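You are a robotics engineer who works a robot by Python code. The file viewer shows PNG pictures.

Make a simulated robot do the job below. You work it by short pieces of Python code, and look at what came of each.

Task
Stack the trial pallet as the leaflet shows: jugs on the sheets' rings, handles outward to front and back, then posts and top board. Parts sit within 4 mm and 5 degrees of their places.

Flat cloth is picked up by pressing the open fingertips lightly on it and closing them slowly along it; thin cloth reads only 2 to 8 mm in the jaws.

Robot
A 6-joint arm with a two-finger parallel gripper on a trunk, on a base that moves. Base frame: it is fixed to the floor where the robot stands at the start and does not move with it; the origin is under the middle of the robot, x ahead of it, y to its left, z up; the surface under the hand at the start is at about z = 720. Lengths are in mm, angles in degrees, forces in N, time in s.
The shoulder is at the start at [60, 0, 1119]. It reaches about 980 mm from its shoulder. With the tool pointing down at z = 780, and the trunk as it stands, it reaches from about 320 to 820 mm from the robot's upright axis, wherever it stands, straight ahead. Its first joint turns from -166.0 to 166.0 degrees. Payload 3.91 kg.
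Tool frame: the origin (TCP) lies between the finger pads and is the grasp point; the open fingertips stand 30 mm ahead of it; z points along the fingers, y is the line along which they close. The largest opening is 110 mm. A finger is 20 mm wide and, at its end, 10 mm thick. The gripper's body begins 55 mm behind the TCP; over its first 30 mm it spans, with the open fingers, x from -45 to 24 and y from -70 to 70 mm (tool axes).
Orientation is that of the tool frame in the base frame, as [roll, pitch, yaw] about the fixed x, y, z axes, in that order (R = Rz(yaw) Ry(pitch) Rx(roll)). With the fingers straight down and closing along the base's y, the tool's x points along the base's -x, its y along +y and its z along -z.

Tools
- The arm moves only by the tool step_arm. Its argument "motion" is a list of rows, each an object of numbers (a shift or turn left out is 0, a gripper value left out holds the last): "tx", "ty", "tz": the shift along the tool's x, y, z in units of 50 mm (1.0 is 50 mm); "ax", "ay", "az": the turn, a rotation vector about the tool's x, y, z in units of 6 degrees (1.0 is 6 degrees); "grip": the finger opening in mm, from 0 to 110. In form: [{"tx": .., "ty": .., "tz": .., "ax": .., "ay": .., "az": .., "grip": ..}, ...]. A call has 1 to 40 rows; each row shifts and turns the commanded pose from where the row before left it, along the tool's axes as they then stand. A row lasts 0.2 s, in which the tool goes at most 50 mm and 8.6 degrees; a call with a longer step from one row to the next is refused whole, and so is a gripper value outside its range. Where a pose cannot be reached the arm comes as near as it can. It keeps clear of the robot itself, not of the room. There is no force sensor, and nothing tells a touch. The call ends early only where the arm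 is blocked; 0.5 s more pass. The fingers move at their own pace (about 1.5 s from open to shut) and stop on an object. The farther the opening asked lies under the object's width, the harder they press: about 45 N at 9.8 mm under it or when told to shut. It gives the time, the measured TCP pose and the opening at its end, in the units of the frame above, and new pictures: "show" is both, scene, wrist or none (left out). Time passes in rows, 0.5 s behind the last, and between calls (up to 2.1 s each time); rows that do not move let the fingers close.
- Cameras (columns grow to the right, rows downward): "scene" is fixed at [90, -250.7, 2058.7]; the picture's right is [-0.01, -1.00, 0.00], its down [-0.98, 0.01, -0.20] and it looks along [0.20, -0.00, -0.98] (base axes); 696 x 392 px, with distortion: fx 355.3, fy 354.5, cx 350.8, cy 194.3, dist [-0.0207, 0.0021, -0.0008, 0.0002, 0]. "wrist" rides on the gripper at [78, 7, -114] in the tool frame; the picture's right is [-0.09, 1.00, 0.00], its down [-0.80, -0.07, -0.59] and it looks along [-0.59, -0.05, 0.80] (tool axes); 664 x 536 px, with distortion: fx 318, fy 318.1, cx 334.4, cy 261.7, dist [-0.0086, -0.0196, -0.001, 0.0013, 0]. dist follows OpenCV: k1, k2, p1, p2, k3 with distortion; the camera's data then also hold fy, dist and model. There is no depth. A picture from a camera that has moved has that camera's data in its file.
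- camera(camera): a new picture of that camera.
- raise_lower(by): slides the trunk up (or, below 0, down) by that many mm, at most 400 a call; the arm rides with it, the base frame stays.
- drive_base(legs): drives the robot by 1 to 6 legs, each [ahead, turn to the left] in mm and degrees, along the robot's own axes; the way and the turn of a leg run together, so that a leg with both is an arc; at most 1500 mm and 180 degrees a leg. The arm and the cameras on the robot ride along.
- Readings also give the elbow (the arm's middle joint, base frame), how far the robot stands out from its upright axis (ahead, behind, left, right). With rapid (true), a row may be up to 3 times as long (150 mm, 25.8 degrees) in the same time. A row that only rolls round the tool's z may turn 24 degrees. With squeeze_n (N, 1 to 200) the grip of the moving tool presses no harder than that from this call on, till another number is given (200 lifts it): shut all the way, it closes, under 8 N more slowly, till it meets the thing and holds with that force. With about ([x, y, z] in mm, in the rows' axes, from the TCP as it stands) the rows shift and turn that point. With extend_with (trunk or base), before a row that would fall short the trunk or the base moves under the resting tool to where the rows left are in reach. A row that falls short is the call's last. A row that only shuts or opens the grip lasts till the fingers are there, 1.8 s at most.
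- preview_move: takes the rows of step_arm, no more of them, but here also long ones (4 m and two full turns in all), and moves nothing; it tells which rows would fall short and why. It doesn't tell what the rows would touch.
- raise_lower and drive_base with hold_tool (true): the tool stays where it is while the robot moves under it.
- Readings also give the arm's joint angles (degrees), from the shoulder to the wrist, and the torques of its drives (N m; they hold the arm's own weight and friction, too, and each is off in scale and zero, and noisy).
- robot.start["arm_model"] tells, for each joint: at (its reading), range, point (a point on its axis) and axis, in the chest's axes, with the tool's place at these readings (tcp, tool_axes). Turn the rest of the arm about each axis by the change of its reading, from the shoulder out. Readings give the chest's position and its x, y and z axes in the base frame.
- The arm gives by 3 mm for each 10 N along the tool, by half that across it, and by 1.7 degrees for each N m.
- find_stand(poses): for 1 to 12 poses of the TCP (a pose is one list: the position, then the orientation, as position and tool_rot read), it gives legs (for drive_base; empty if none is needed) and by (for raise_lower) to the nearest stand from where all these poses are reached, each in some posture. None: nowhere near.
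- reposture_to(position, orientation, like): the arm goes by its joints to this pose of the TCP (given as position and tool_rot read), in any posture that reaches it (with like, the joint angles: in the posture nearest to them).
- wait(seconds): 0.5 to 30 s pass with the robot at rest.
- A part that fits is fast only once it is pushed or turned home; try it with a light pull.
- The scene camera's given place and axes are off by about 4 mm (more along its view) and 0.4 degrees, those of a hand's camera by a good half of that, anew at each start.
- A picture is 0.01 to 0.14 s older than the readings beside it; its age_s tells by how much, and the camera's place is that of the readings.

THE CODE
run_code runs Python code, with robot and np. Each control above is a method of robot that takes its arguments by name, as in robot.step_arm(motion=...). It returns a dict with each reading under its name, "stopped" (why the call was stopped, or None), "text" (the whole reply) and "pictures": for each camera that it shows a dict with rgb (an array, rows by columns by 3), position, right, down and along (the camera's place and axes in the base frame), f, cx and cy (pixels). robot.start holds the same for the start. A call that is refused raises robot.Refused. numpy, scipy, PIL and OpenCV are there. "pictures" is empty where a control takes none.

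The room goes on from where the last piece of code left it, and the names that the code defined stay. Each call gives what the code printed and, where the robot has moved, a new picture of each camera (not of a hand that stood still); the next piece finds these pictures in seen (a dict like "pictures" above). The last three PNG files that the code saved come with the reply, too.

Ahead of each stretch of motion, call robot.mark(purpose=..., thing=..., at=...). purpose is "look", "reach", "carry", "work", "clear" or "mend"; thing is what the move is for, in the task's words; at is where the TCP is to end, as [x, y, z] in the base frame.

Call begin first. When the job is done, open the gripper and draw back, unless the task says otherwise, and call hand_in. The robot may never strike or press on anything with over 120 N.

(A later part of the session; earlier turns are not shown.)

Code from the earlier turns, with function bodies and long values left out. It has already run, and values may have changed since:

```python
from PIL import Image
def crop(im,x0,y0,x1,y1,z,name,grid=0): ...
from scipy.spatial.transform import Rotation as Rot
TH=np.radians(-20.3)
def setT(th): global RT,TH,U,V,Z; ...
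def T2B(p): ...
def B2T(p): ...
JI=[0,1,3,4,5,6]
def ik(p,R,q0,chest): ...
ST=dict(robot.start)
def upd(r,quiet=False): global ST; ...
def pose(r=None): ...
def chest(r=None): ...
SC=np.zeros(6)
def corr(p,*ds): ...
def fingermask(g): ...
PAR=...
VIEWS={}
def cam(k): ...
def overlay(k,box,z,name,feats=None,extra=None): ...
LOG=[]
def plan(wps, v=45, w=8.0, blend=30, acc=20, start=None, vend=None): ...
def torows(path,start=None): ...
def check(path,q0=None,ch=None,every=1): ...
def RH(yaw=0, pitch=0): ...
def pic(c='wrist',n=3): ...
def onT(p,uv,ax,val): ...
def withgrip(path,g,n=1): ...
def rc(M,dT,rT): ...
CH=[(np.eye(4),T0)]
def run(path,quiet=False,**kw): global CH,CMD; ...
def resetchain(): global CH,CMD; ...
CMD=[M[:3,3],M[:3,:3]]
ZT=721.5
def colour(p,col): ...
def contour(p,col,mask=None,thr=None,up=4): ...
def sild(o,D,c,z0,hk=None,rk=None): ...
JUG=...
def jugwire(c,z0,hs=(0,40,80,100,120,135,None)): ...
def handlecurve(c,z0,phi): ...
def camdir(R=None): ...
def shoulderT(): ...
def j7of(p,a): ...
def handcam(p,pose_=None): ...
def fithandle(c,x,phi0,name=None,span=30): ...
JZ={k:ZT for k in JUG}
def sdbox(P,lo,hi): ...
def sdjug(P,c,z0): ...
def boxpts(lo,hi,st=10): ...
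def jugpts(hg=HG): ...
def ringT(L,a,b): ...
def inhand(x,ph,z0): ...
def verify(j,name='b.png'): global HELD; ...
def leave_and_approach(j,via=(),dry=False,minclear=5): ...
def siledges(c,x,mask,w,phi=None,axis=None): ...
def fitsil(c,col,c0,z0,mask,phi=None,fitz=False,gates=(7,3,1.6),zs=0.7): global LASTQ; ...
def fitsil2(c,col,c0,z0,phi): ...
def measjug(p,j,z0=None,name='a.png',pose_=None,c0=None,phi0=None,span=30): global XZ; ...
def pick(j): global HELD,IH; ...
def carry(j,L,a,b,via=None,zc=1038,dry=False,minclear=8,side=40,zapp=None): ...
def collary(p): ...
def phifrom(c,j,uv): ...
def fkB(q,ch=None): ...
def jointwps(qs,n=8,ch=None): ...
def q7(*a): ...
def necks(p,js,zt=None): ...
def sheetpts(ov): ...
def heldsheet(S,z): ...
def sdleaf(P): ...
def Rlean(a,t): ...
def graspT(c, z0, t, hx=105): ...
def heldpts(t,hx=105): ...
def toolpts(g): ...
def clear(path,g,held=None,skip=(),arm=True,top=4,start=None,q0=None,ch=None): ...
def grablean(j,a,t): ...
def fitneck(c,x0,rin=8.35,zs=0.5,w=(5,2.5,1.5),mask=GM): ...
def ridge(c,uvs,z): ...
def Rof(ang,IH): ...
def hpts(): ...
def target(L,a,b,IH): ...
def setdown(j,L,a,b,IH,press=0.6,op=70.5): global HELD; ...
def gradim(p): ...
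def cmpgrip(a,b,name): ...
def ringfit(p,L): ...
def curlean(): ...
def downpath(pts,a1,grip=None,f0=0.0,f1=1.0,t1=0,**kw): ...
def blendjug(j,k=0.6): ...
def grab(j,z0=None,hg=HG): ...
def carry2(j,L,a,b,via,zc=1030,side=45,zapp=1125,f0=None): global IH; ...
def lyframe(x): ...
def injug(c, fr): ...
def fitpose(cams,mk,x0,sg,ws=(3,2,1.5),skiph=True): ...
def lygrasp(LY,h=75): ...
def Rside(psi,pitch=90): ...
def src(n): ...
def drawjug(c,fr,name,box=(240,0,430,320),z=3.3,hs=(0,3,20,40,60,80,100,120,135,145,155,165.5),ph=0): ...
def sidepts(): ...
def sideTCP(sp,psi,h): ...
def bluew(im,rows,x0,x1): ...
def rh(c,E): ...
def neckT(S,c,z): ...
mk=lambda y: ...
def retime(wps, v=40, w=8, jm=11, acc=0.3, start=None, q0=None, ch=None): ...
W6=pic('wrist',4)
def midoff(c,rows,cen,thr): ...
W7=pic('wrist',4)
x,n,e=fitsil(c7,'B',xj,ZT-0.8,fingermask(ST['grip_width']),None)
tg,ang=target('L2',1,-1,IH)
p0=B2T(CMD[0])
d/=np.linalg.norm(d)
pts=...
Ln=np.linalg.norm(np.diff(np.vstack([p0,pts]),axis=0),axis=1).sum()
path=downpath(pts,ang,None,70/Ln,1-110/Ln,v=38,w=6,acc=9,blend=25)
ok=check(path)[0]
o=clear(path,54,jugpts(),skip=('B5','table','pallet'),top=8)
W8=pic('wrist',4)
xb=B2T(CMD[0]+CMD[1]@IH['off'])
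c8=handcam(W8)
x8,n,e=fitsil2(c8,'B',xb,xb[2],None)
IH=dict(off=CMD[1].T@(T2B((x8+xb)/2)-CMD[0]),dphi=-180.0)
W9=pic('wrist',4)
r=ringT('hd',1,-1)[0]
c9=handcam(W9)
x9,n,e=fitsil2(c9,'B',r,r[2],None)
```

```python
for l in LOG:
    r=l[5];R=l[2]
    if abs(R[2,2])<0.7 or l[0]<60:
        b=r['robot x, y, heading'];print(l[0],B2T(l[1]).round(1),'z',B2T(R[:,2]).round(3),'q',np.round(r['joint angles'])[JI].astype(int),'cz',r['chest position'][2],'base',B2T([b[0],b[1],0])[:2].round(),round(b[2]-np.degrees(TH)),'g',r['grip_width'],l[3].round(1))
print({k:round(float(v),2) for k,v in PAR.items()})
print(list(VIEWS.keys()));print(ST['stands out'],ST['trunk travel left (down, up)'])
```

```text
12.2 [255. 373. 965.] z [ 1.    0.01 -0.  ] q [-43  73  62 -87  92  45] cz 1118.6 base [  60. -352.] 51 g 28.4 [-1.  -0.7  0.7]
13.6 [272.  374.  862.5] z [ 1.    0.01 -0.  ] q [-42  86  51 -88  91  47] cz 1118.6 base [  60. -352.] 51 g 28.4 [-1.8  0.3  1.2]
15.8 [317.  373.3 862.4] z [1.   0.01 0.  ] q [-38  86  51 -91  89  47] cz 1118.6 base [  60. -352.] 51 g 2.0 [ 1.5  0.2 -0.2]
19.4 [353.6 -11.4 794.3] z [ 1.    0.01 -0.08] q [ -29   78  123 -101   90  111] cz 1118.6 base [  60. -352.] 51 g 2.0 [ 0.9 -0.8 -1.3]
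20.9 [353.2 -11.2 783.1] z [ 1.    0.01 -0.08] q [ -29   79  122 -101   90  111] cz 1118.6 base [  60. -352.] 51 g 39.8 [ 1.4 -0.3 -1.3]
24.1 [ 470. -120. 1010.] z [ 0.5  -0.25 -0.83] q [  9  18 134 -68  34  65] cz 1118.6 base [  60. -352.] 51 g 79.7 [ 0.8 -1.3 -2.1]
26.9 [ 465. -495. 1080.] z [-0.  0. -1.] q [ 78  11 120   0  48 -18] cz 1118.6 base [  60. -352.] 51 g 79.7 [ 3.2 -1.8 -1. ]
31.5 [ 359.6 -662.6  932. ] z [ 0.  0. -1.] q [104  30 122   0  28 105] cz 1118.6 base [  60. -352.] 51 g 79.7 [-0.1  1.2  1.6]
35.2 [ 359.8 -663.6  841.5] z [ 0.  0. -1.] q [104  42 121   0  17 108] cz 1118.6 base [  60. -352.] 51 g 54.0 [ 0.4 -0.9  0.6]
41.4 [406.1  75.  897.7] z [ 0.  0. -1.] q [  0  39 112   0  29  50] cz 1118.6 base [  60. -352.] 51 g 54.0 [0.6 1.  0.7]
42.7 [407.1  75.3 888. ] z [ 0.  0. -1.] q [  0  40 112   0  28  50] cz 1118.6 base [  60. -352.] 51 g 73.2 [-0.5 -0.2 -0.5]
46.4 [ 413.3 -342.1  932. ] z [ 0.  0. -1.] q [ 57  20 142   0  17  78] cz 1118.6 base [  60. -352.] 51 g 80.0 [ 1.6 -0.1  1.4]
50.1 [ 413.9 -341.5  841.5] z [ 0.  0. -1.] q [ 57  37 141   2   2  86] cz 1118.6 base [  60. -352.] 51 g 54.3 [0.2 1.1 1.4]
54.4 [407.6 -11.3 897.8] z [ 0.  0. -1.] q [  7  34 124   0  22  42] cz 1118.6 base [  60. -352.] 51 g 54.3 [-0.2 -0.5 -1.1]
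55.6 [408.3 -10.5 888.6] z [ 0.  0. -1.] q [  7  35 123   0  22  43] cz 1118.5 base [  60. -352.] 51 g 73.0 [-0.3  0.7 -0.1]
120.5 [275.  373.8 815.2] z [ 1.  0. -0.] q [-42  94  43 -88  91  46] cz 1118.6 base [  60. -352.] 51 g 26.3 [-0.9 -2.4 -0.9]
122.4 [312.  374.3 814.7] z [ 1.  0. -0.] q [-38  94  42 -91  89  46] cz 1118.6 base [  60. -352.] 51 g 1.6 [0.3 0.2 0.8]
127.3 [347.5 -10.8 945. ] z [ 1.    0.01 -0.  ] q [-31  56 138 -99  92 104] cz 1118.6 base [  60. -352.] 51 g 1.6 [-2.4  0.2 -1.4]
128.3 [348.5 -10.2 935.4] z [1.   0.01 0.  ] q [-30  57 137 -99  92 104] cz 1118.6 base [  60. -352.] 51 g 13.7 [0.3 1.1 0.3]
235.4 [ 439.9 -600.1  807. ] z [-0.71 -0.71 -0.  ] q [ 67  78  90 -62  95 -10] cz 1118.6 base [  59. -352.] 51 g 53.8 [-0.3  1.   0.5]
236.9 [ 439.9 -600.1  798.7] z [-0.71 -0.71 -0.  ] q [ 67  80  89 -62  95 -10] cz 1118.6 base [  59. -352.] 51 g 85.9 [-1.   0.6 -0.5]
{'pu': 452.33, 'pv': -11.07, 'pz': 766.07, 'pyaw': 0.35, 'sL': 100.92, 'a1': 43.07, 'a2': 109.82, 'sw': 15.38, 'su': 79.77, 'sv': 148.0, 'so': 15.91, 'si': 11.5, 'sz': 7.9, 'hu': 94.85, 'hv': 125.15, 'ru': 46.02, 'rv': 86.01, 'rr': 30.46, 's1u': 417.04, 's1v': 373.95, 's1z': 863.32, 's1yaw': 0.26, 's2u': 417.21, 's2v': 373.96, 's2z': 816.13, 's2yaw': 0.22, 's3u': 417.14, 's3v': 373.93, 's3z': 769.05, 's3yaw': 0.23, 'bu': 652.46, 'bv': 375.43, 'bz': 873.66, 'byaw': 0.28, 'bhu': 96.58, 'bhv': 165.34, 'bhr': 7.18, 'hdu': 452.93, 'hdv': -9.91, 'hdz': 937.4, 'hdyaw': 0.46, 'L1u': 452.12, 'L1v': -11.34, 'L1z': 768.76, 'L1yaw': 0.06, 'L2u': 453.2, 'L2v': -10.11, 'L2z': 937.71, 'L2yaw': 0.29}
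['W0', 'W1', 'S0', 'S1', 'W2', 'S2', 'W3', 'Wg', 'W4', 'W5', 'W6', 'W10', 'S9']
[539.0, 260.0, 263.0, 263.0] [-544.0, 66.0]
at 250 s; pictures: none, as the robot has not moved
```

```python
ch=chest();p0=B2T(CMD[0]);TD=110
Rl=RH(0.23);pl=np.array([275,373.9,768.05+TD])
ql,e=ik(T2B(pl),Rl,q7(-42,86,51,-88,91,47),ch);print(ql[JI],e)
qa,_=ik(T2B([p0[0]-25,p0[1]+15,1172]),CMD[1],ST['joint angles'],ch);print(qa[JI])
qm=qa+(ql-qa)*0.5;qm[1]-=16;qm[3]+=19
wps=[(T2B([p0[0],p0[1],z]),CMD[1]) for z in (1080,1110,1140)]+[fkB(qa,ch)]
from scipy.interpolate import CubicSpline
sp_=CubicSpline([0,0.5,1],[qa,qm,ql])
wps+=[fkB(sp_(s_),ch)+((26,) if s_>0.15 else ()) for s_ in np.linspace(0,1,31)[1:]]
path=plan(wps,v=46,w=8,acc=14,blend=20)
check(path);o=clear(path,71,top=8,skip=('L2',))
for p_,R_,g_ in path[::2]:print(B2T(p_).round(),B2T(R_[:,2]).round(2),g_)
print(robot.preview_move(motion=torows(path))['text'][:200])
```

```text
[-41.49  84.22  52.48 -88.57  91.35  46.72] 2.2518764676108152e-13
[ 19.61   8.24 108.41  -0.03  63.36  30.59]
check True rows 24 min [-41.   9.  52. -89.  48.  27.] max [ 23.  84. 115.  -0.  91.  47.] end [-41.  84.  52. -89.  91.  47.] maxstep [4. 6. 5. 5. 5. 2.] 0.0
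clear [(0.0, 'fing', 'B0', 11.5), (0.0, 'fing', 'B4', 13.5), (0.0, 'fing', 'Y0', 9.0), (6.9, 'fing', 'B5', 2.5), (7.0, 'fing', 'Y1', 0.5), (8.5, 'body', 'B0', 11.5), (10.0, 'body', 'B5', 0.5), (19.9, 'fing', 'shelf', 20.5)]
[ 500.  -96. 1063.] [ 0. -0. -1.] None
[ 500.  -96. 1124.] [ 0. -0. -1.] None
[ 465.  -79. 1164.] [-0.   -0.07 -1.  ] None
[ 447.  -66. 1144.] [ 0.04 -0.27 -0.96] None
[ 444.  -41. 1129.] [ 0.16 -0.44 -0.88] 26
[ 448.    5. 1113.] [ 0.32 -0.54 -0.78] 26
[ 449.   72. 1093.] [ 0.52 -0.57 -0.64] 26
[ 437.  154. 1062.] [ 0.71 -0.51 -0.49] 26
[ 410.  231. 1023.] [ 0.85 -0.4  -0.35] 26
[370. 297. 976.] [ 0.94 -0.26 -0.21] 26
[318. 348. 921.] [ 0.99 -0.11 -0.09] 26
[281. 371. 884.] [ 1.   -0.01 -0.01] 26
every row is in reach
at 250 s; pictures: scene, wrist
```

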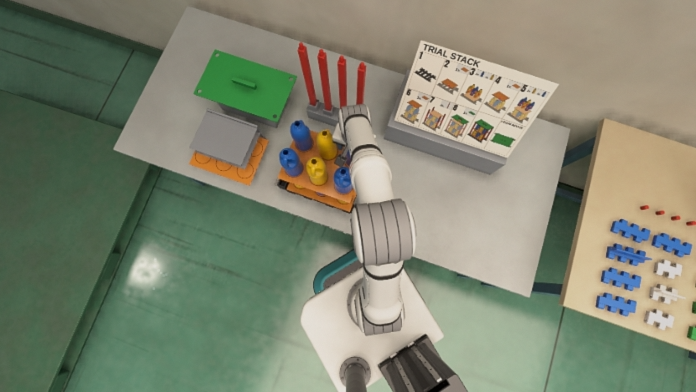

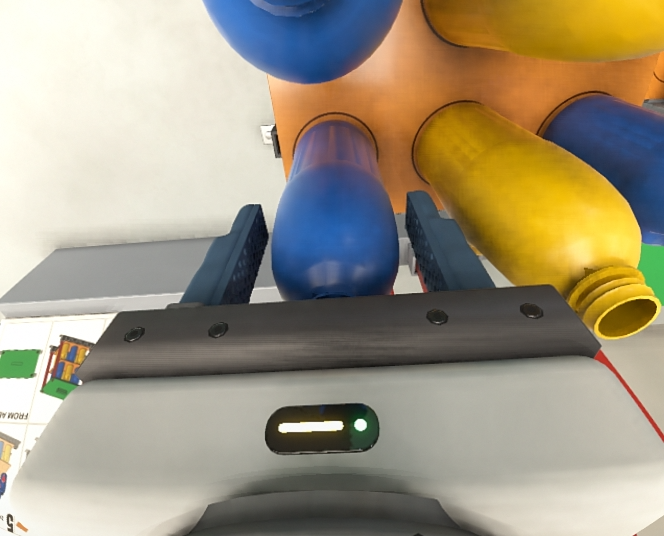

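```python
def curve(pts,n=40):
    P=np.array(pts,float);S=np.r_[0,np.cumsum(np.linalg.norm(np.diff(P,axis=0),axis=1))];from scipy.interpolate import PchipInterpolator
    return PchipInterpolator(S/S[-1],P)(np.linspace(0,1,n+1)[1:])
Pc=curve([(p0[0],p0[1],1140),(480,-70,1172),(420,40,1182),(355,190,1140),(298,325,1000),pl],40)
wps=[(T2B([p0[0],p0[1],z]),CMD[1]) for z in (1080,1110,1140)]
for i,p_ in enumerate(Pc):
    s_=(i+1)/40;s2=min(1,s_/0.9);wps.append((T2B(p_),fkB(sp_(s2),ch)[1])+((26,) if s_>0.12 else ()))
path=plan(wps,v=46,w=8,acc=14,blend=15)
ok=check(path)[0];o=clear(path,71,top=8,skip=('L2',));o=clear(path[5:],40,top=8,start=path[4][:2])
for p_,R_,g_ in path[::2]:print(B2T(p_).round(),B2T(R_[:,2]).round(2),g_)
print(robot.preview_move(motion=torows(path))['text'][:200])
```

```text
check True rows 23 min [-41.  11.  52. -89.  48.  27.] max [ 23.  84. 115.  -0.  95.  49.] end [-41.  84.  52. -89.  91.  47.] maxstep [7. 6. 7. 7. 8. 3.] 0.0
clear [(7.0, 'fing', 'B5', 0.5), (7.0, 'fing', 'Y1', 0.5), (10.0, 'body', 'B5', 0.5), (20.9, 'body', 'Y1', 0.5), (27.9, 'fing', 'B0', 9.0), (41.0, 'fing', 'Y0', 6.0), (52.9, 'cam', 'B2', 0.5), (53.2, 'body', 'B2', 0.5)]
clear [(33.5, 'fing', 'B0', 4.5), (42.6, 'fing', 'Y0', 1.5), (42.6, 'fing', 'Y1', 0.5), (52.6, 'fing', 'B5', 0.5), (59.2, 'fing', 'shelf', 16.0), (67.7, 'fing', 'B2', 0.5), (71.8, 'fing', 'shelf2', 18.0), (76.0, 'fing', 'B4', 2.5)]
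[ 500.  -96. 1063.] [ 0. -0. -1.] None
[ 500.  -96. 1123.] [ 0. -0. -1.] None
[ 473.  -60. 1174.] [ 0.01 -0.17 -0.99] None
[ 437.    5. 1181.] [ 0.08 -0.36 -0.93] 26
[ 405.   73. 1179.] [ 0.23 -0.49 -0.84] 26
[ 375.  141. 1160.] [ 0.41 -0.56 -0.72] 26
[ 350.  203. 1133.] [ 0.61 -0.55 -0.57] 26
[ 327.  257. 1089.] [ 0.79 -0.46 -0.41] 26
[ 307.  304. 1032.] [ 0.92 -0.3  -0.25] 26
[291. 340. 973.] [ 0.99 -0.1  -0.08] 26
[279. 366. 907.] [ 1.  0. -0.] 26
[275. 374. 878.] [ 1.  0. -0.] 26
every row is in reach
at 250 s; pictures: scene, wrist
```

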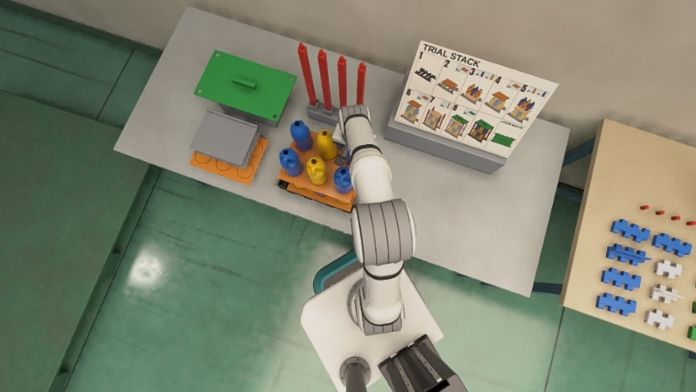

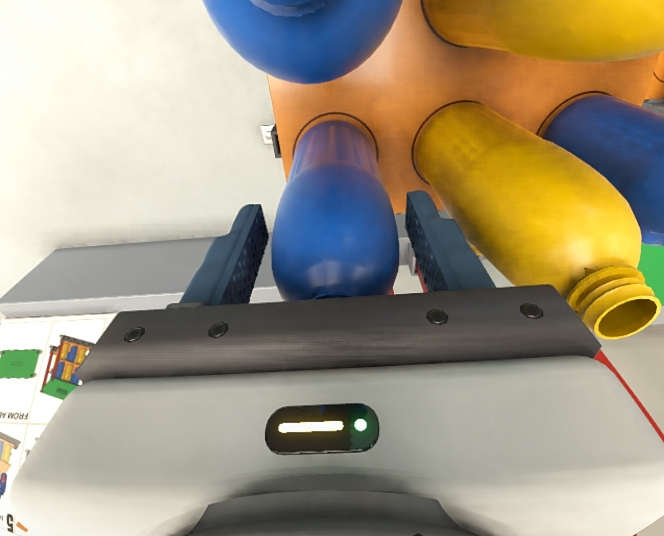

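```python
robot.mark(purpose='clear',thing='blue jug',at=T2B([p0[0],p0[1],1140]).tolist())
run(plan([(T2B([p0[0],p0[1],937.5+160]),CMD[1])],v=30,acc=14))
W10=pic('wrist',4);c10=handcam(W10);x10,n,e=fitsil(c10,'B',JUG['B5'][:2],937,fingermask(70.5),None);print(x10,n,e,camdir())
A=crop(W6,270,180,405,290,6,'a.png',10);B=crop(W10,270,180,405,290,6,'a.png',10);Image.fromarray(np.hstack([A,B])).save('a.png')
S=pic('scene',4);crop(S,265,110,385,215,8,'b.png');
```

```text
rows 4 t 251.2 TCP [ 499.34  -97.2  1098.1 ] read-cmd [-0.63 -1.08  0.6 ] [ 0.13 -0.09 -0.11] grip 70.4 q [ 23  15 112   0  53  27] cz 1118.6
[500.71 -95.72 937.  ] 144 0.2405298562224587 -179.48950934820076
at 251 s; pictures: scene, wrist, a.png, b.png
```

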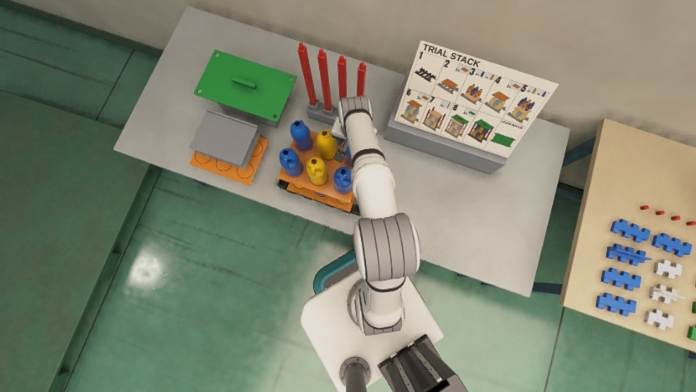

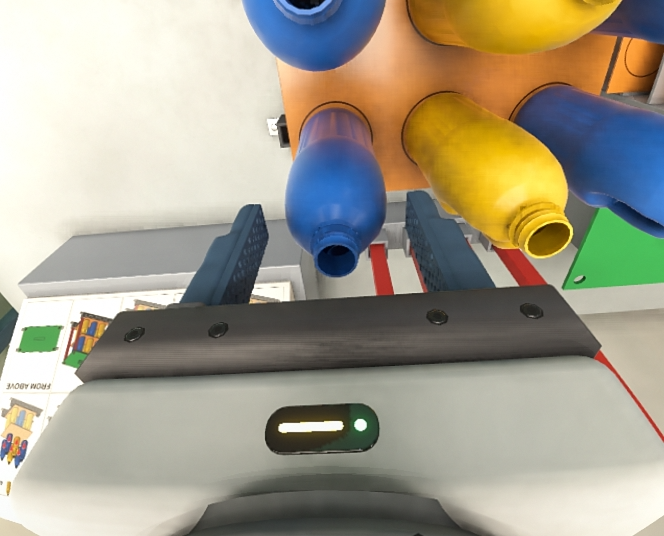

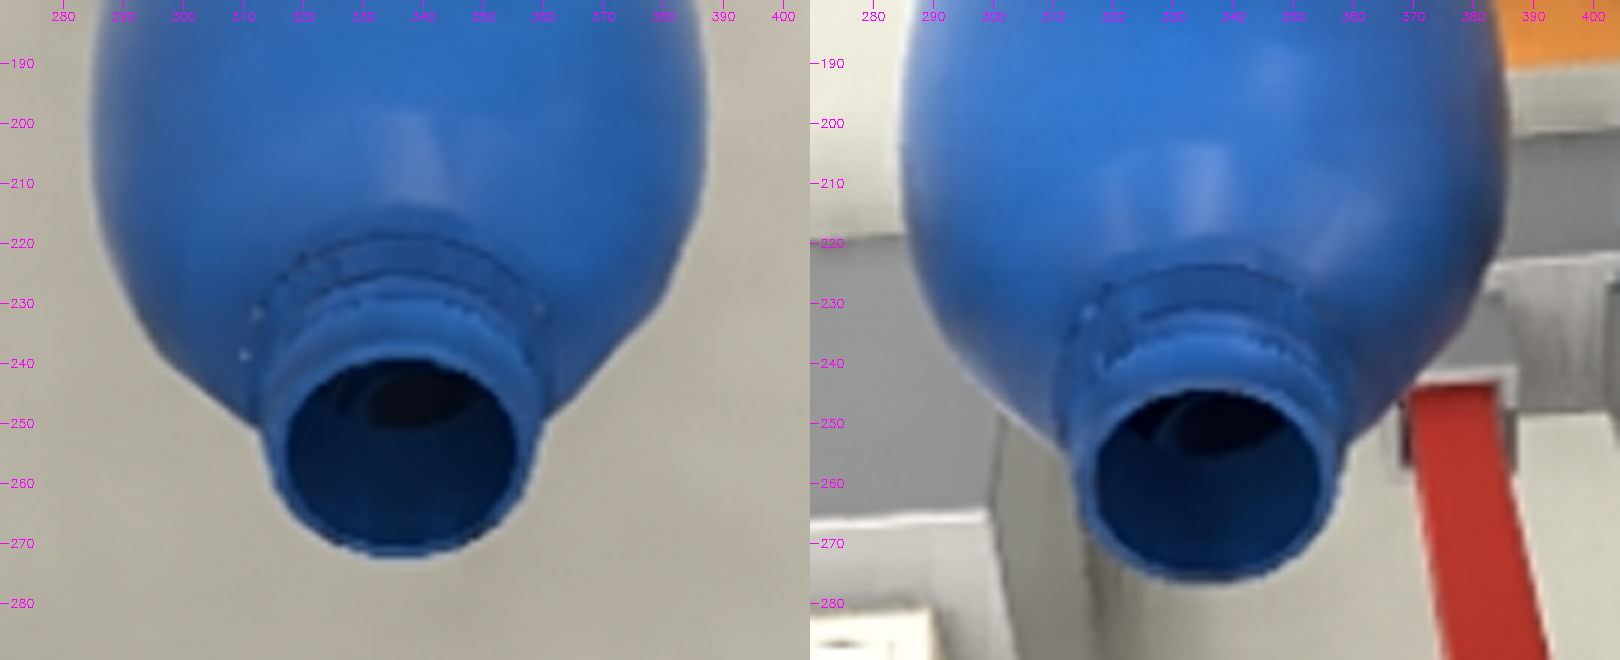

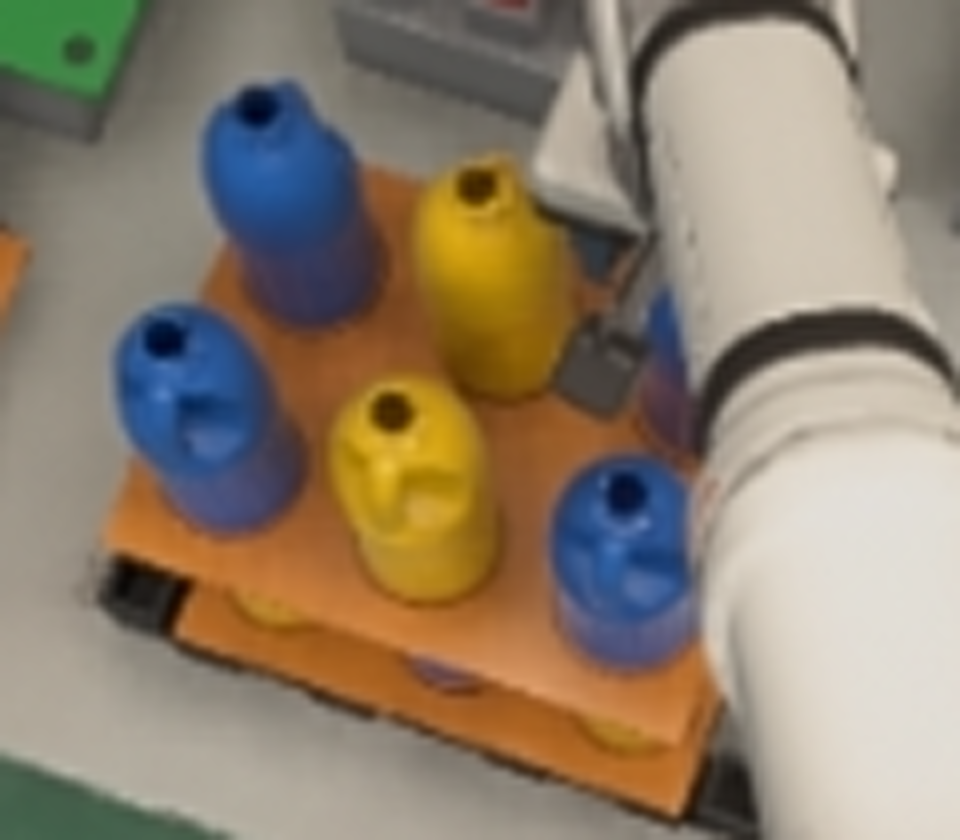

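```python
path=plan(wps[1:],v=46,w=8,acc=14,blend=15)
ok=check(path)[0];o=clear(path,71,top=4,skip=('L2',));assert ok and o[0][0]>6
print([g_ for _,_,g_ in path[:6]],[B2T(p_)[2].round() for p_,_,_ in path[:6]])
robot.mark(purpose='reach',thing='third sheet',at=T2B([312,374,768]).tolist())
run(path);Wt=pic('wrist');pre=[CMD[0].copy(),CMD[1].copy()];cz0=ST['chest position'][2]
```

```text
check True rows 22 min [-41.  11.  52. -89.  54.  27.] max [ 23.  84. 112.  -0.  95.  49.] end [-41.  84.  52. -89.  91.  47.] maxstep [7. 6. 7. 7. 6. 3.] 0.0
clear [(7.1, 'fing', 'B5', 1.0), (12.1, 'fing', 'Y1', 1.0), (27.8, 'fing', 'B0', 8.0), (41.1, 'fing', 'Y0', 5.0)]
[None, None, None, None, None, 26] [np.float64(1107.0), np.float64(1130.0), np.float64(1159.0), np.float64(1174.0), np.float64(1178.0), np.float64(1181.0)]
  rows 22 t 256.0 TCP [275.81 372.74 880.2 ] read-cmd [ 0.81 -1.16  2.15] [ 0.1   0.3  -0.23] grip 25.5 q [-42  84  53 -88  91  47] cz 1118.6
at 256 s; pictures: scene, wrist
```

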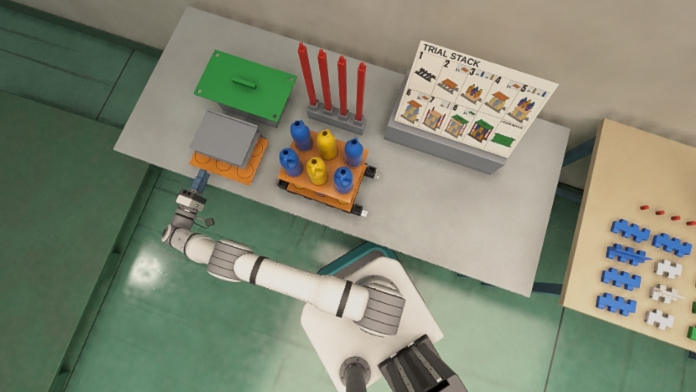

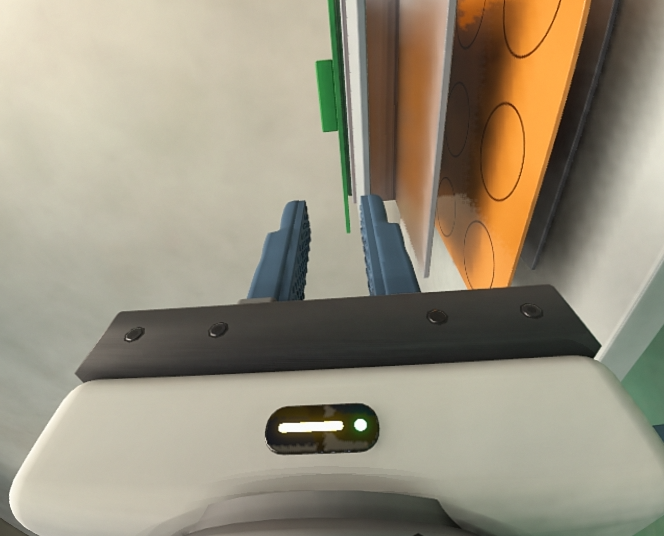

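```python
sc_=corr(pic('scene'),SC);print([onT(sc_,np.array([[385,262],[302,312],[443,335]]),2,z).round() for z in (950,1050)])
def shiftchain(dz):
    global CMD,CH
    resetchain()
r=robot.raise_lower(by=-111);upd(r);resetchain();print(ST['chest position'][2]-cz0)
W=pic('wrist',4);c=handcam(W);overlay(c,(200,0,520,310),3.3,'a.png',['rings3','edges3'])
```

```text
[array([[ 220., -302.,  950.],
       [  -4., -116.,  950.],
       [  76., -533.,  950.]]), array([[ 216., -293., 1050.],
       [  11., -124., 1050.],
       [  84., -504., 1050.]])]
t 257.6 TCP_T [275.89 373.41 768.8 ] z_T [1.0, 0.0, -0.0052] x_T [0.0, -1.0, -0.0017] grip 25.5 q [-41.4, 84.5, 0.0, 52.2, -88.3, 91.2, 47.0] baseT [  59.5  -352.24] 50.6 chest z 1011.6 stopped None
-106.99999999999989
at 258 s; pictures: scene, wrist, a.png
```

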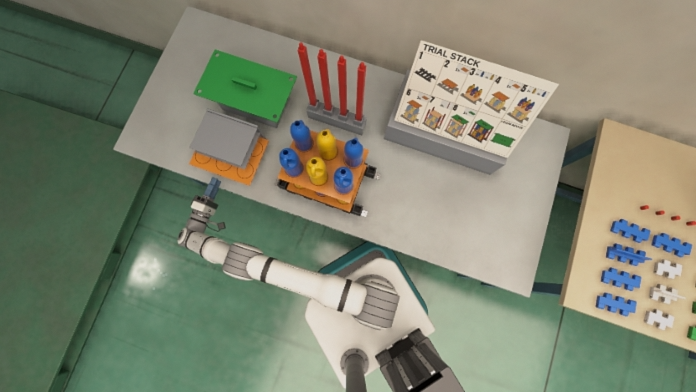

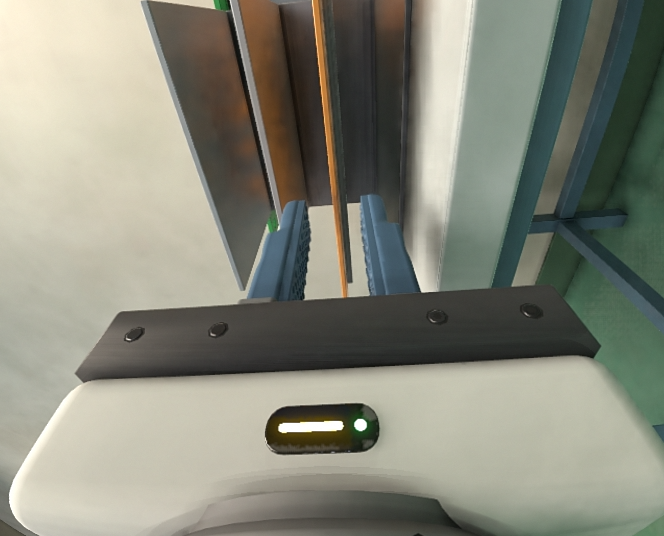

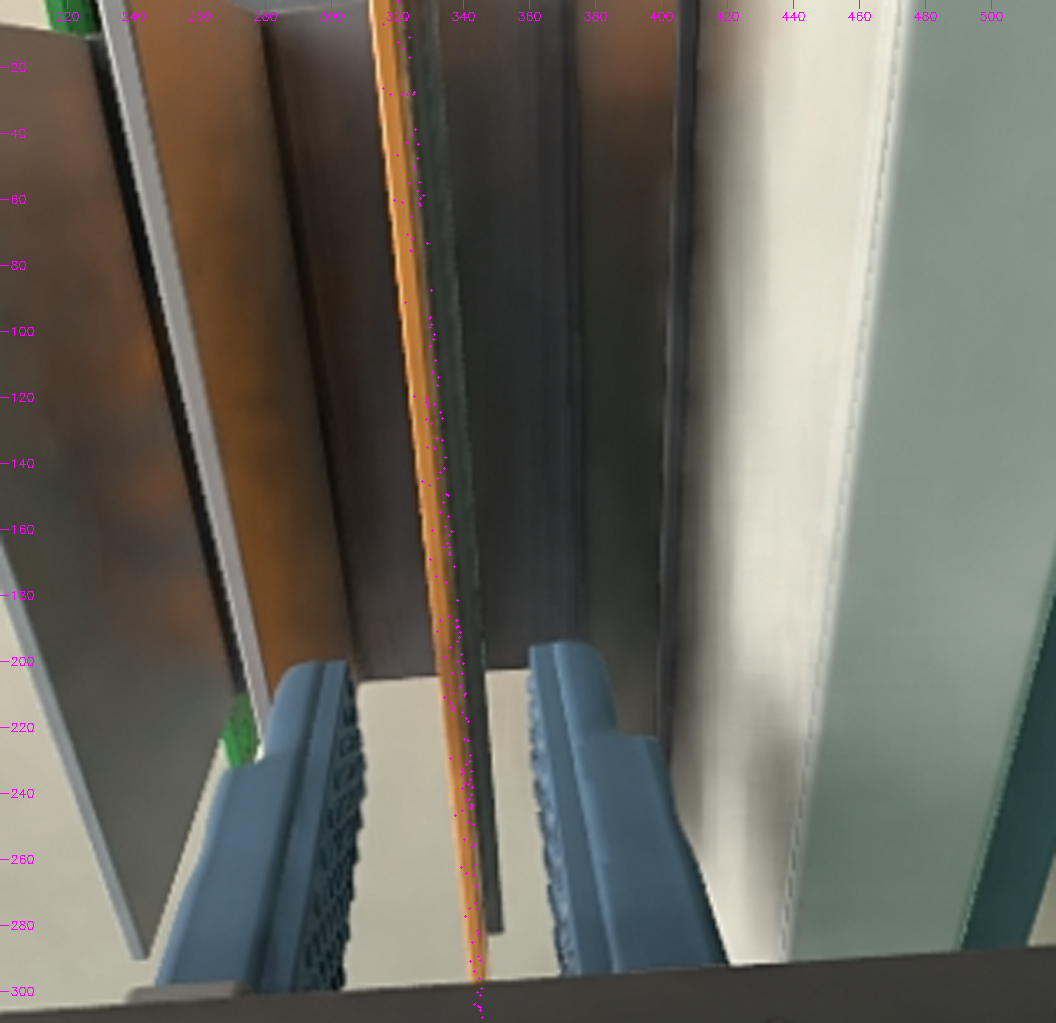

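```python
im=W['rgb'].astype(float);f=im[...,0]-im[...,2];E=[]
for yy in range(6,290,20):
    pr=f[yy,305:352];t=0.5*(pr.max()+0);idx=np.where(pr>t)[0];l=idx[0];xl=305+l-1+(t-pr[l-1])/(pr[l]-pr[l-1]);E.append((xl,yy))
P=onT(c,np.array(E),0,322.3);print(P[:,1].round(),P[:,2].round(2))
k=np.polyfit(P[:,1]-374,P[:,2],1);print('top z',k[1],'slope deg',np.degrees(k[0]))
zc=k[1]-1.0
Rg=Rot.from_rotvec(U*k[0]).as_matrix()@RH(0.23,0.15)
assert abs(zc-768.3)<2
path=plan([(T2B([290,374,zc]),Rg),(T2B([312,374,zc]),Rg)],v=16,acc=8,blend=4);assert check(path)[0]
robot.mark(purpose='reach',thing='third sheet',at=T2B([312,374,zc]).tolist())
run(withgrip(path,0),squeeze_n=200);Ws=pic('wrist')
```

```text
[288. 295. 302. 309. 317. 325. 334. 343. 354. 365. 376. 389. 404. 419. 436.] [769.95 769.98 769.98 769.95 769.94 769.94 769.91 769.87 769.87 769.83 770.08 769.94 769.81 769.79 769.81]
top z 769.8859183705649 slope deg -0.058522028347615884
check True rows 4 min [-41.  84.  53. -91.  89.  47.] max [-38.  84.  53. -89.  91.  47.] end [-38.  84.  53. -91.  89.  47.] maxstep [1. 0. 0. 1. 1. 0.] 0.0
  rows 5 t 259.7 TCP [310.87 372.81 767.6 ] read-cmd [-1.13 -1.19 -1.29] [-0.14  0.05  0.37] grip 1.6 q [-38  84  53 -91  89  47] cz 1013.2
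at 260 s; pictures: scene, wrist
```

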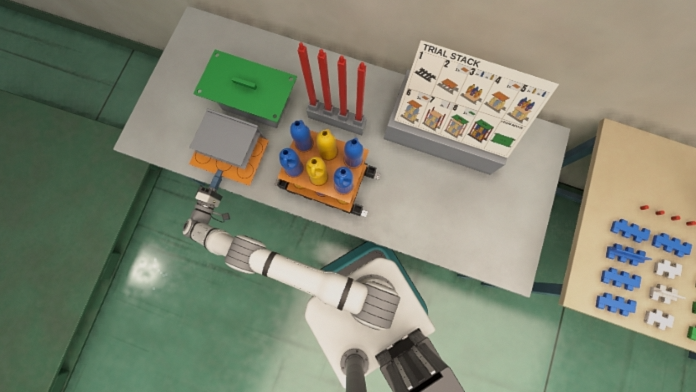

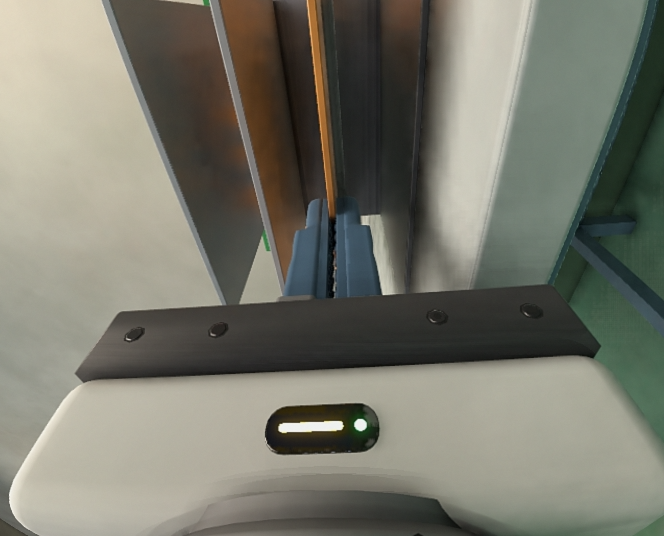

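```python
p0=B2T(CMD[0]);R0=CMD[1].copy();Rp=RH(0.35,0.0);ZS=1105.6
OFF=np.array([417.14,373.93])-(p0[:2]+B2T(pose()[0])[:2])/2;print(OFF)
tg=np.r_[np.array([452.6,-10.8])-OFF,ZS+10]
wps=[(T2B(p0+[0,0,9]),R0),(T2B([150,p0[1],p0[2]+10]),R0),(T2B([136,365,830]),R0),(T2B([160,290,1050]),Rp),(T2B([205,215,1135]),Rp),(T2B([310,50,1148]),Rp),(T2B([tg[0],tg[1],1138]),Rp),(T2B(tg),Rp)]
path=plan(wps[:1],v=6,acc=6,blend=0)
path=path+plan(wps[1:],v=42,acc=12,blend=22,start=path[-1][:2])
ok=check(path)[0];o=clear(path,2,sheetpts(19),skip=('sheets',),top=8)
print(len(path),robot.preview_move(motion=torows(path))['text'][:200])
for p_,R_,g_ in path[::2]:print(B2T(p_).round())
```

```text
[106.01   0.82]
check True rows 27 min [-53.   3.  50. -98.  85.  42.] max [-30.  85. 143. -80. 100.  58.] end [-30.   5. 143. -98.  85.  58.] maxstep [4. 6. 7. 3. 3. 3.] 0.0
clear [(11.4, 'held', 'B0', 27.0), (11.4, 'held', 'B2', 27.0), (11.4, 'held', 'B4', 27.0), (11.4, 'held', 'B5', 27.0), (11.4, 'held', 'Y0', 27.0), (11.4, 'held', 'Y1', 27.0), (17.7, 'fing', 'Y0', 27.0), (21.8, 'held', 'shelf2', 8.5)]
27 every row is in reach
[311. 373. 771.]
[311. 373. 777.]
[283. 373. 777.]
[210. 373. 778.]
[144. 370. 800.]
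[141. 348. 879.]
[150. 322. 956.]
[ 158.  295. 1034.]
[ 184.  249. 1096.]
[ 219.  192. 1137.]
[ 264.  123. 1142.]
[ 308.   53. 1147.]
[ 342.   -5. 1135.]
[ 347.  -12. 1116.]
at 260 s; pictures: scene, wrist
```

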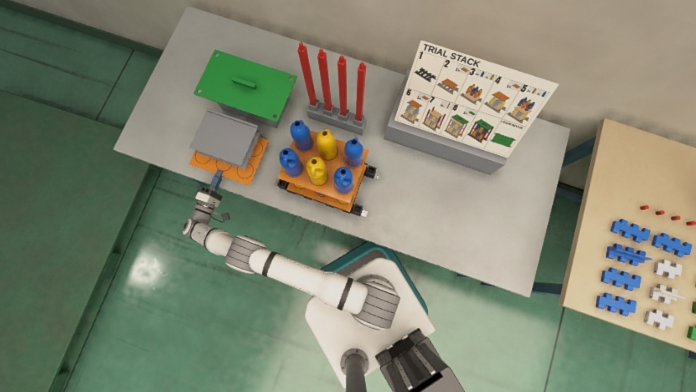

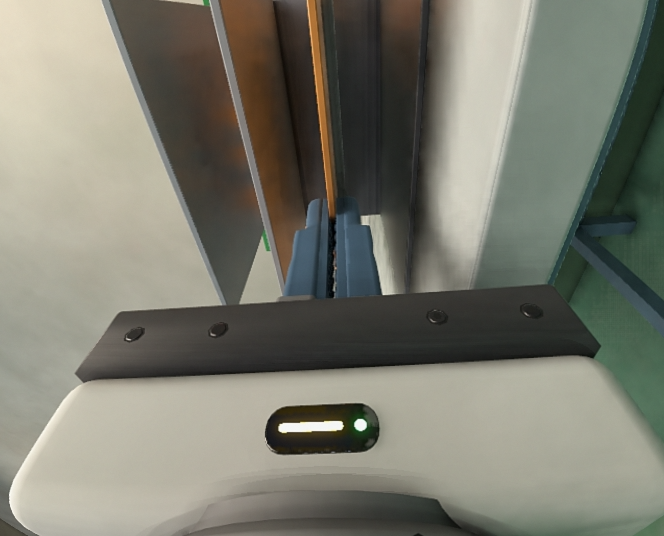

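```python
S=pic('scene',5);necks(S,['B0','Y0','B2','B4','Y1','B5']);SL2=S;crop(S,265,110,385,215,8,'b.png')
robot.mark(purpose='carry',thing='third sheet',at=T2B(tg-[0,0,10]).tolist())
run(path);S=pic('scene',5);heldsheet(S,ZS+11);W=pic('wrist',4);c=handcam(W)
overlay(c,(200,0,520,310),3.3,'a.png',[],np.vstack([jugwire(JUG[j],JZ[j]+1.4,(None,)) for j in ['B0','Y0','B2','B4','Y1','B5']]))
```

```text
B0 ('L2', -1, 1) neck - pallet place [ 0.85 -0.04]
Y0 ('L2', -1, 0) neck - pallet place [2.66 0.51]
B2 ('L2', -1, -1) neck - pallet place [ 2.36 -0.18]
B4 ('L2', 1, 1) neck - pallet place [0.7  0.42]
Y1 ('L2', 1, 0) neck - pallet place [-0.42  1.64]
B5 ('L2', 1, -1) neck - pallet place [3.45 0.05]
  rows 27 t 265.5 TCP [ 346.01   -9.87 1115.  ] read-cmd [-0.57  1.75 -0.6 ] [-0.2  -0.2   0.15] grip 1.6 q [-31   5 143 -98  85  58] cz 1013.2
hdu=452.29(0.25) hdv=-11.69(0.25) hdyaw=-0.39(0.17)
[('tmp', 'ringhd', 144, 0.01)]
at 265 s; pictures: scene, wrist, b.png, a.png
```

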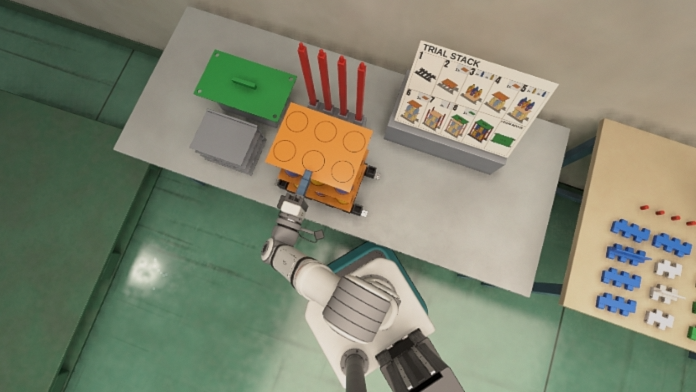

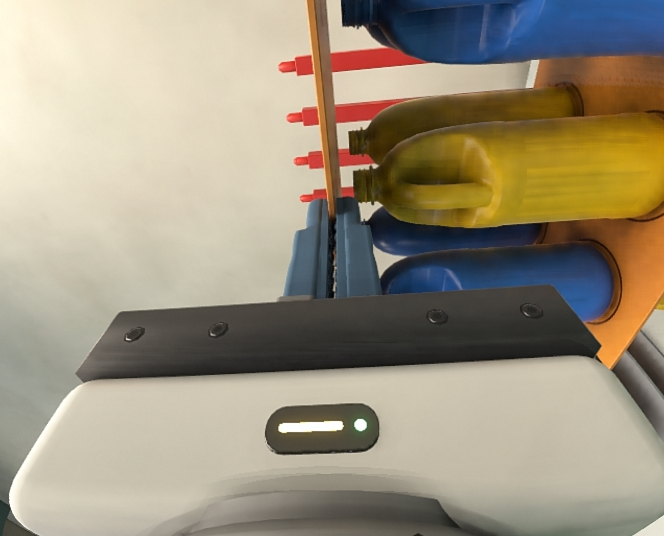

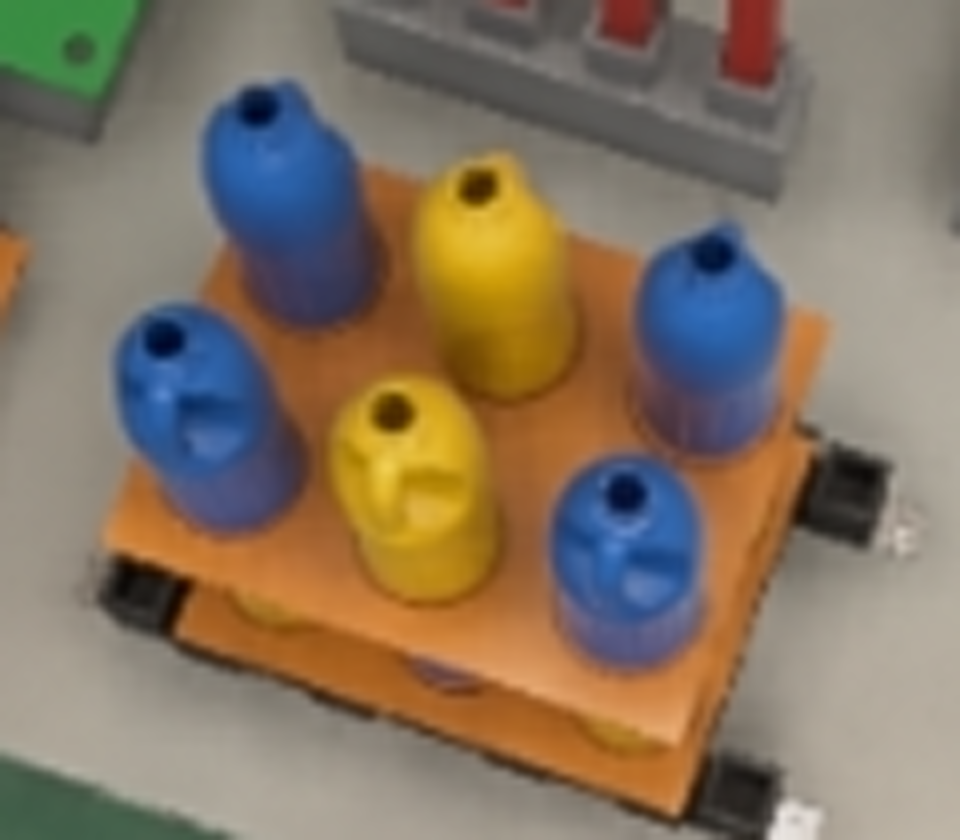

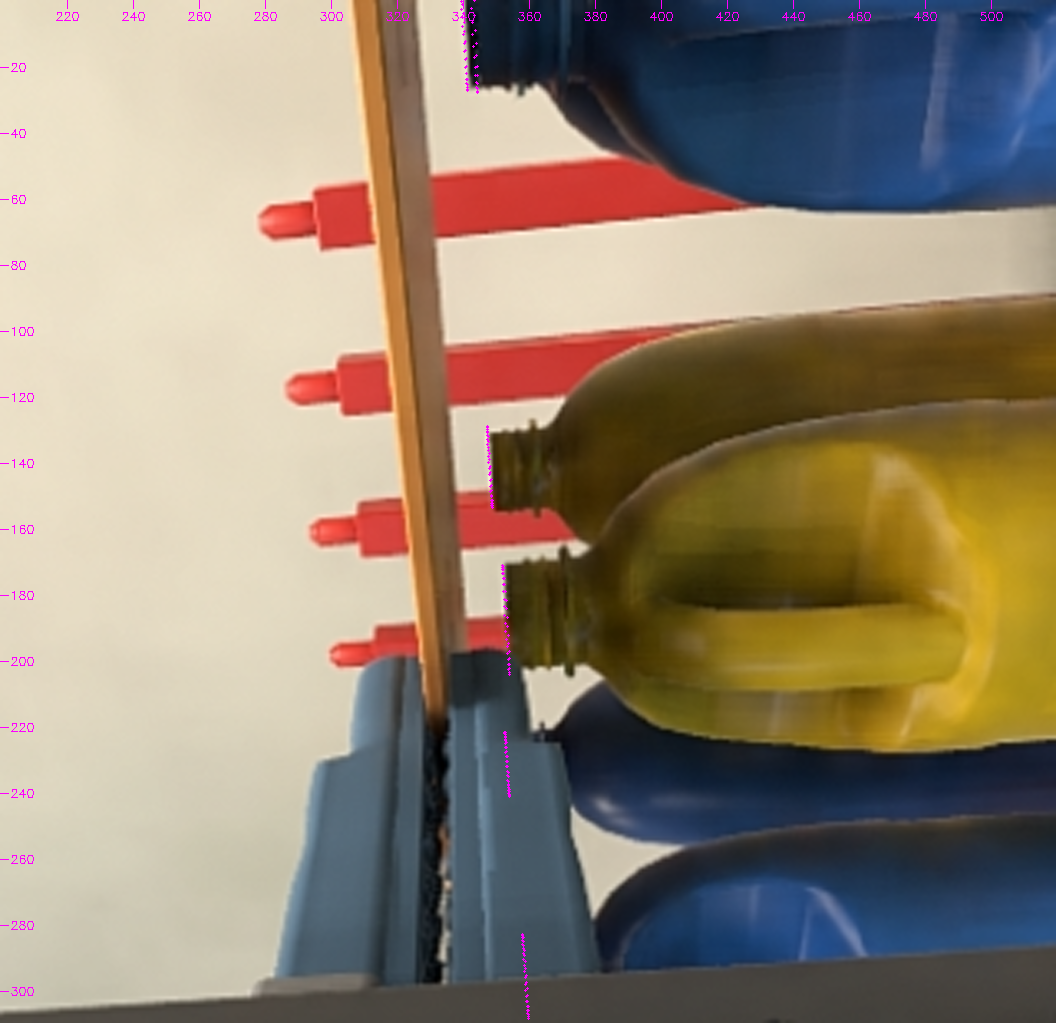

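```python
print(onT(c,np.array([[200+415/3.3-.5,5/3.3-.5],[200+436/3.3-.5,300/3.3-.5],[200+465/3.3-.5,640/3.3-.5]]),0,547.3))
print(onT(c,np.array([[200+380/3.3-.5,5/3.3-.5],[200+406/3.3-.5,300/3.3-.5],[200+441/3.3-.5,640/3.3-.5]]),0,357.3))
p0=B2T(CMD[0]);Rp=RH(0.6,0.0);pt=np.array([p0[0]+0.6,p0[1]-0.4,1105.2])
path=plan([(T2B(pt+[0,0,3]),Rp),(T2B(pt),Rp)],v=5,acc=4,blend=1);assert check(path)[0]
run(withgrip(path,14));S=pic('scene',5);heldsheet(S,1106.4);W=pic('wrist',4);crop(W,250,0,450,310,3.3,'a.png');
```

```text
[[ 547.3  -104.01 1115.  ]
 [ 547.3   -41.08 1115.67]
 [ 547.3    57.87 1115.18]]
[[ 357.3   -95.49 1114.35]
 [ 357.3   -70.47 1114.56]
 [ 357.3   -31.15 1114.26]]
check True rows 4 min [-31.   5. 143. -98.  85.  59.] max [-30.   6. 144. -98.  85.  60.] end [-30.   6. 144. -98.  85.  60.] maxstep [0. 0. 0. 0. 0. 1.] 0.0
  rows 5 t 266.7 TCP [ 346.61  -10.61 1104.1 ] read-cmd [-0.22  0.43 -1.1 ] [-0.1 -0.2 -0.1] grip 13.4 q [-31   6 144 -98  86  60] cz 1013.2
hdu=453.09(0.26) hdv=-12.30(0.25) hdyaw=-0.46(0.17)
[('tmp', 'ringhd', 144, 0.12)]
at 267 s; pictures: scene, wrist, a.png
```

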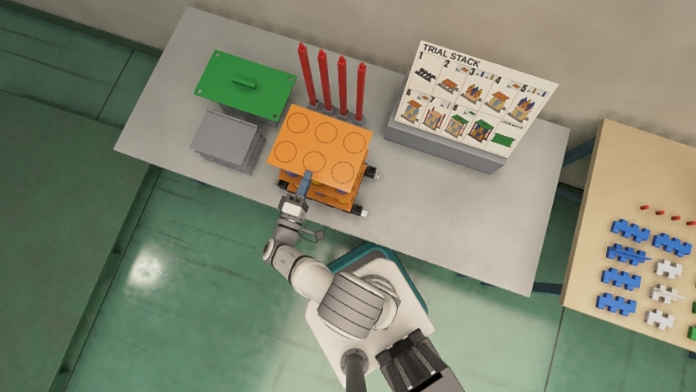

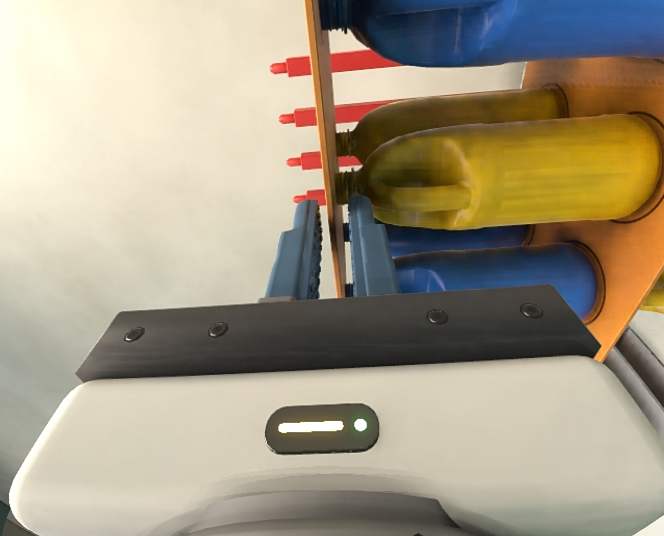

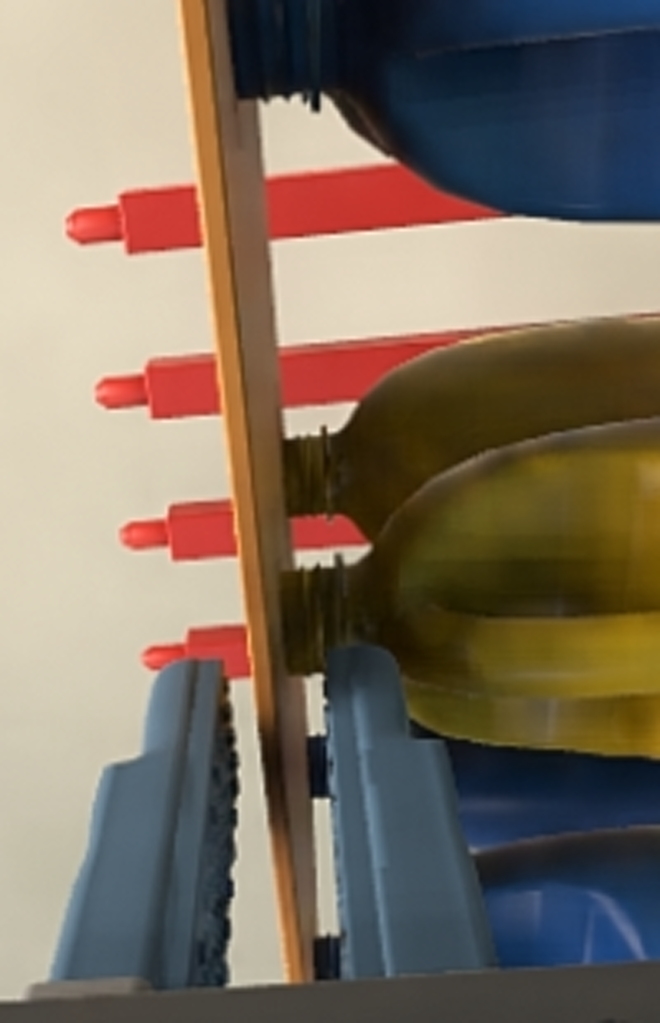

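```python
PAR.update(L3u=452.6,L3v=-11.4,L3z=1106.4,L3yaw=0.0)
W=pic('wrist',6);WP=handcam(W);crop(W,262,45,330,215,7,'a.png',10)
S=pic('scene',6);crop(S,390,35,565,170,7,'b.png');crop(S,285,35,385,140,9,'c.png',10)
for k in VIEWS:print(k,B2T(cam(k)['position']).round(),B2T(cam(k)['along']).round(2),VIEWS[k]['f'])
```

```text
W0 [ 379.  185. 1308.] [ 0.58  0.16 -0.8 ] ['slats', 'sockO', 'rings1', 'edges1:FBL', 'board', 'holes']
W1 [ 292.   -4. 1308.] [ 0.42  0.43 -0.8 ] ['slats', 'sockO', 'rings1', 'edges1:B', 'board', 'holes', 'rings2', 'rings3']
S0 [ 169. -203. 2060.] [ 0.19  0.06 -0.98] []
S1 [ 169. -203. 2060.] [ 0.19  0.06 -0.98] []
W2 [139. 294. 960.] [0.8  0.6  0.05] ['rings1', 'rings2', 'rings3']
S2 [ 169. -203. 2060.] [ 0.19  0.06 -0.98] ['rings1', 'board', 'edges1:BL', 'slats']
W3 [156. 295. 858.] [0.8  0.6  0.05] ['rings2', 'rings3']
Wg [203. 295. 855.] [0.8  0.6  0.06] ['rings2', 'rings3']
W4 [239. -90. 795.] [ 0.8   0.6  -0.01] []
W5 [ 353. -136. 1082.] [ 0.86  0.13 -0.49] ['ringL1', 'edgeL1', 'sockO']
W6 [ 393. -477. 1195.] [ 0.58 -0.15 -0.8 ] ['ringL1', 'edgeL1', 'sockO']
W10 [ 375.   88. 1201.] [ 0.3  -0.1  -0.95] ['ringL2', 'edgeL2:FL', 'rings3', 'edges3:FR']
S9 [ 169. -203. 2060.] [ 0.19  0.06 -0.98] ['ringL2']
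at 267 s; pictures: a.png, b.png, c.png
```

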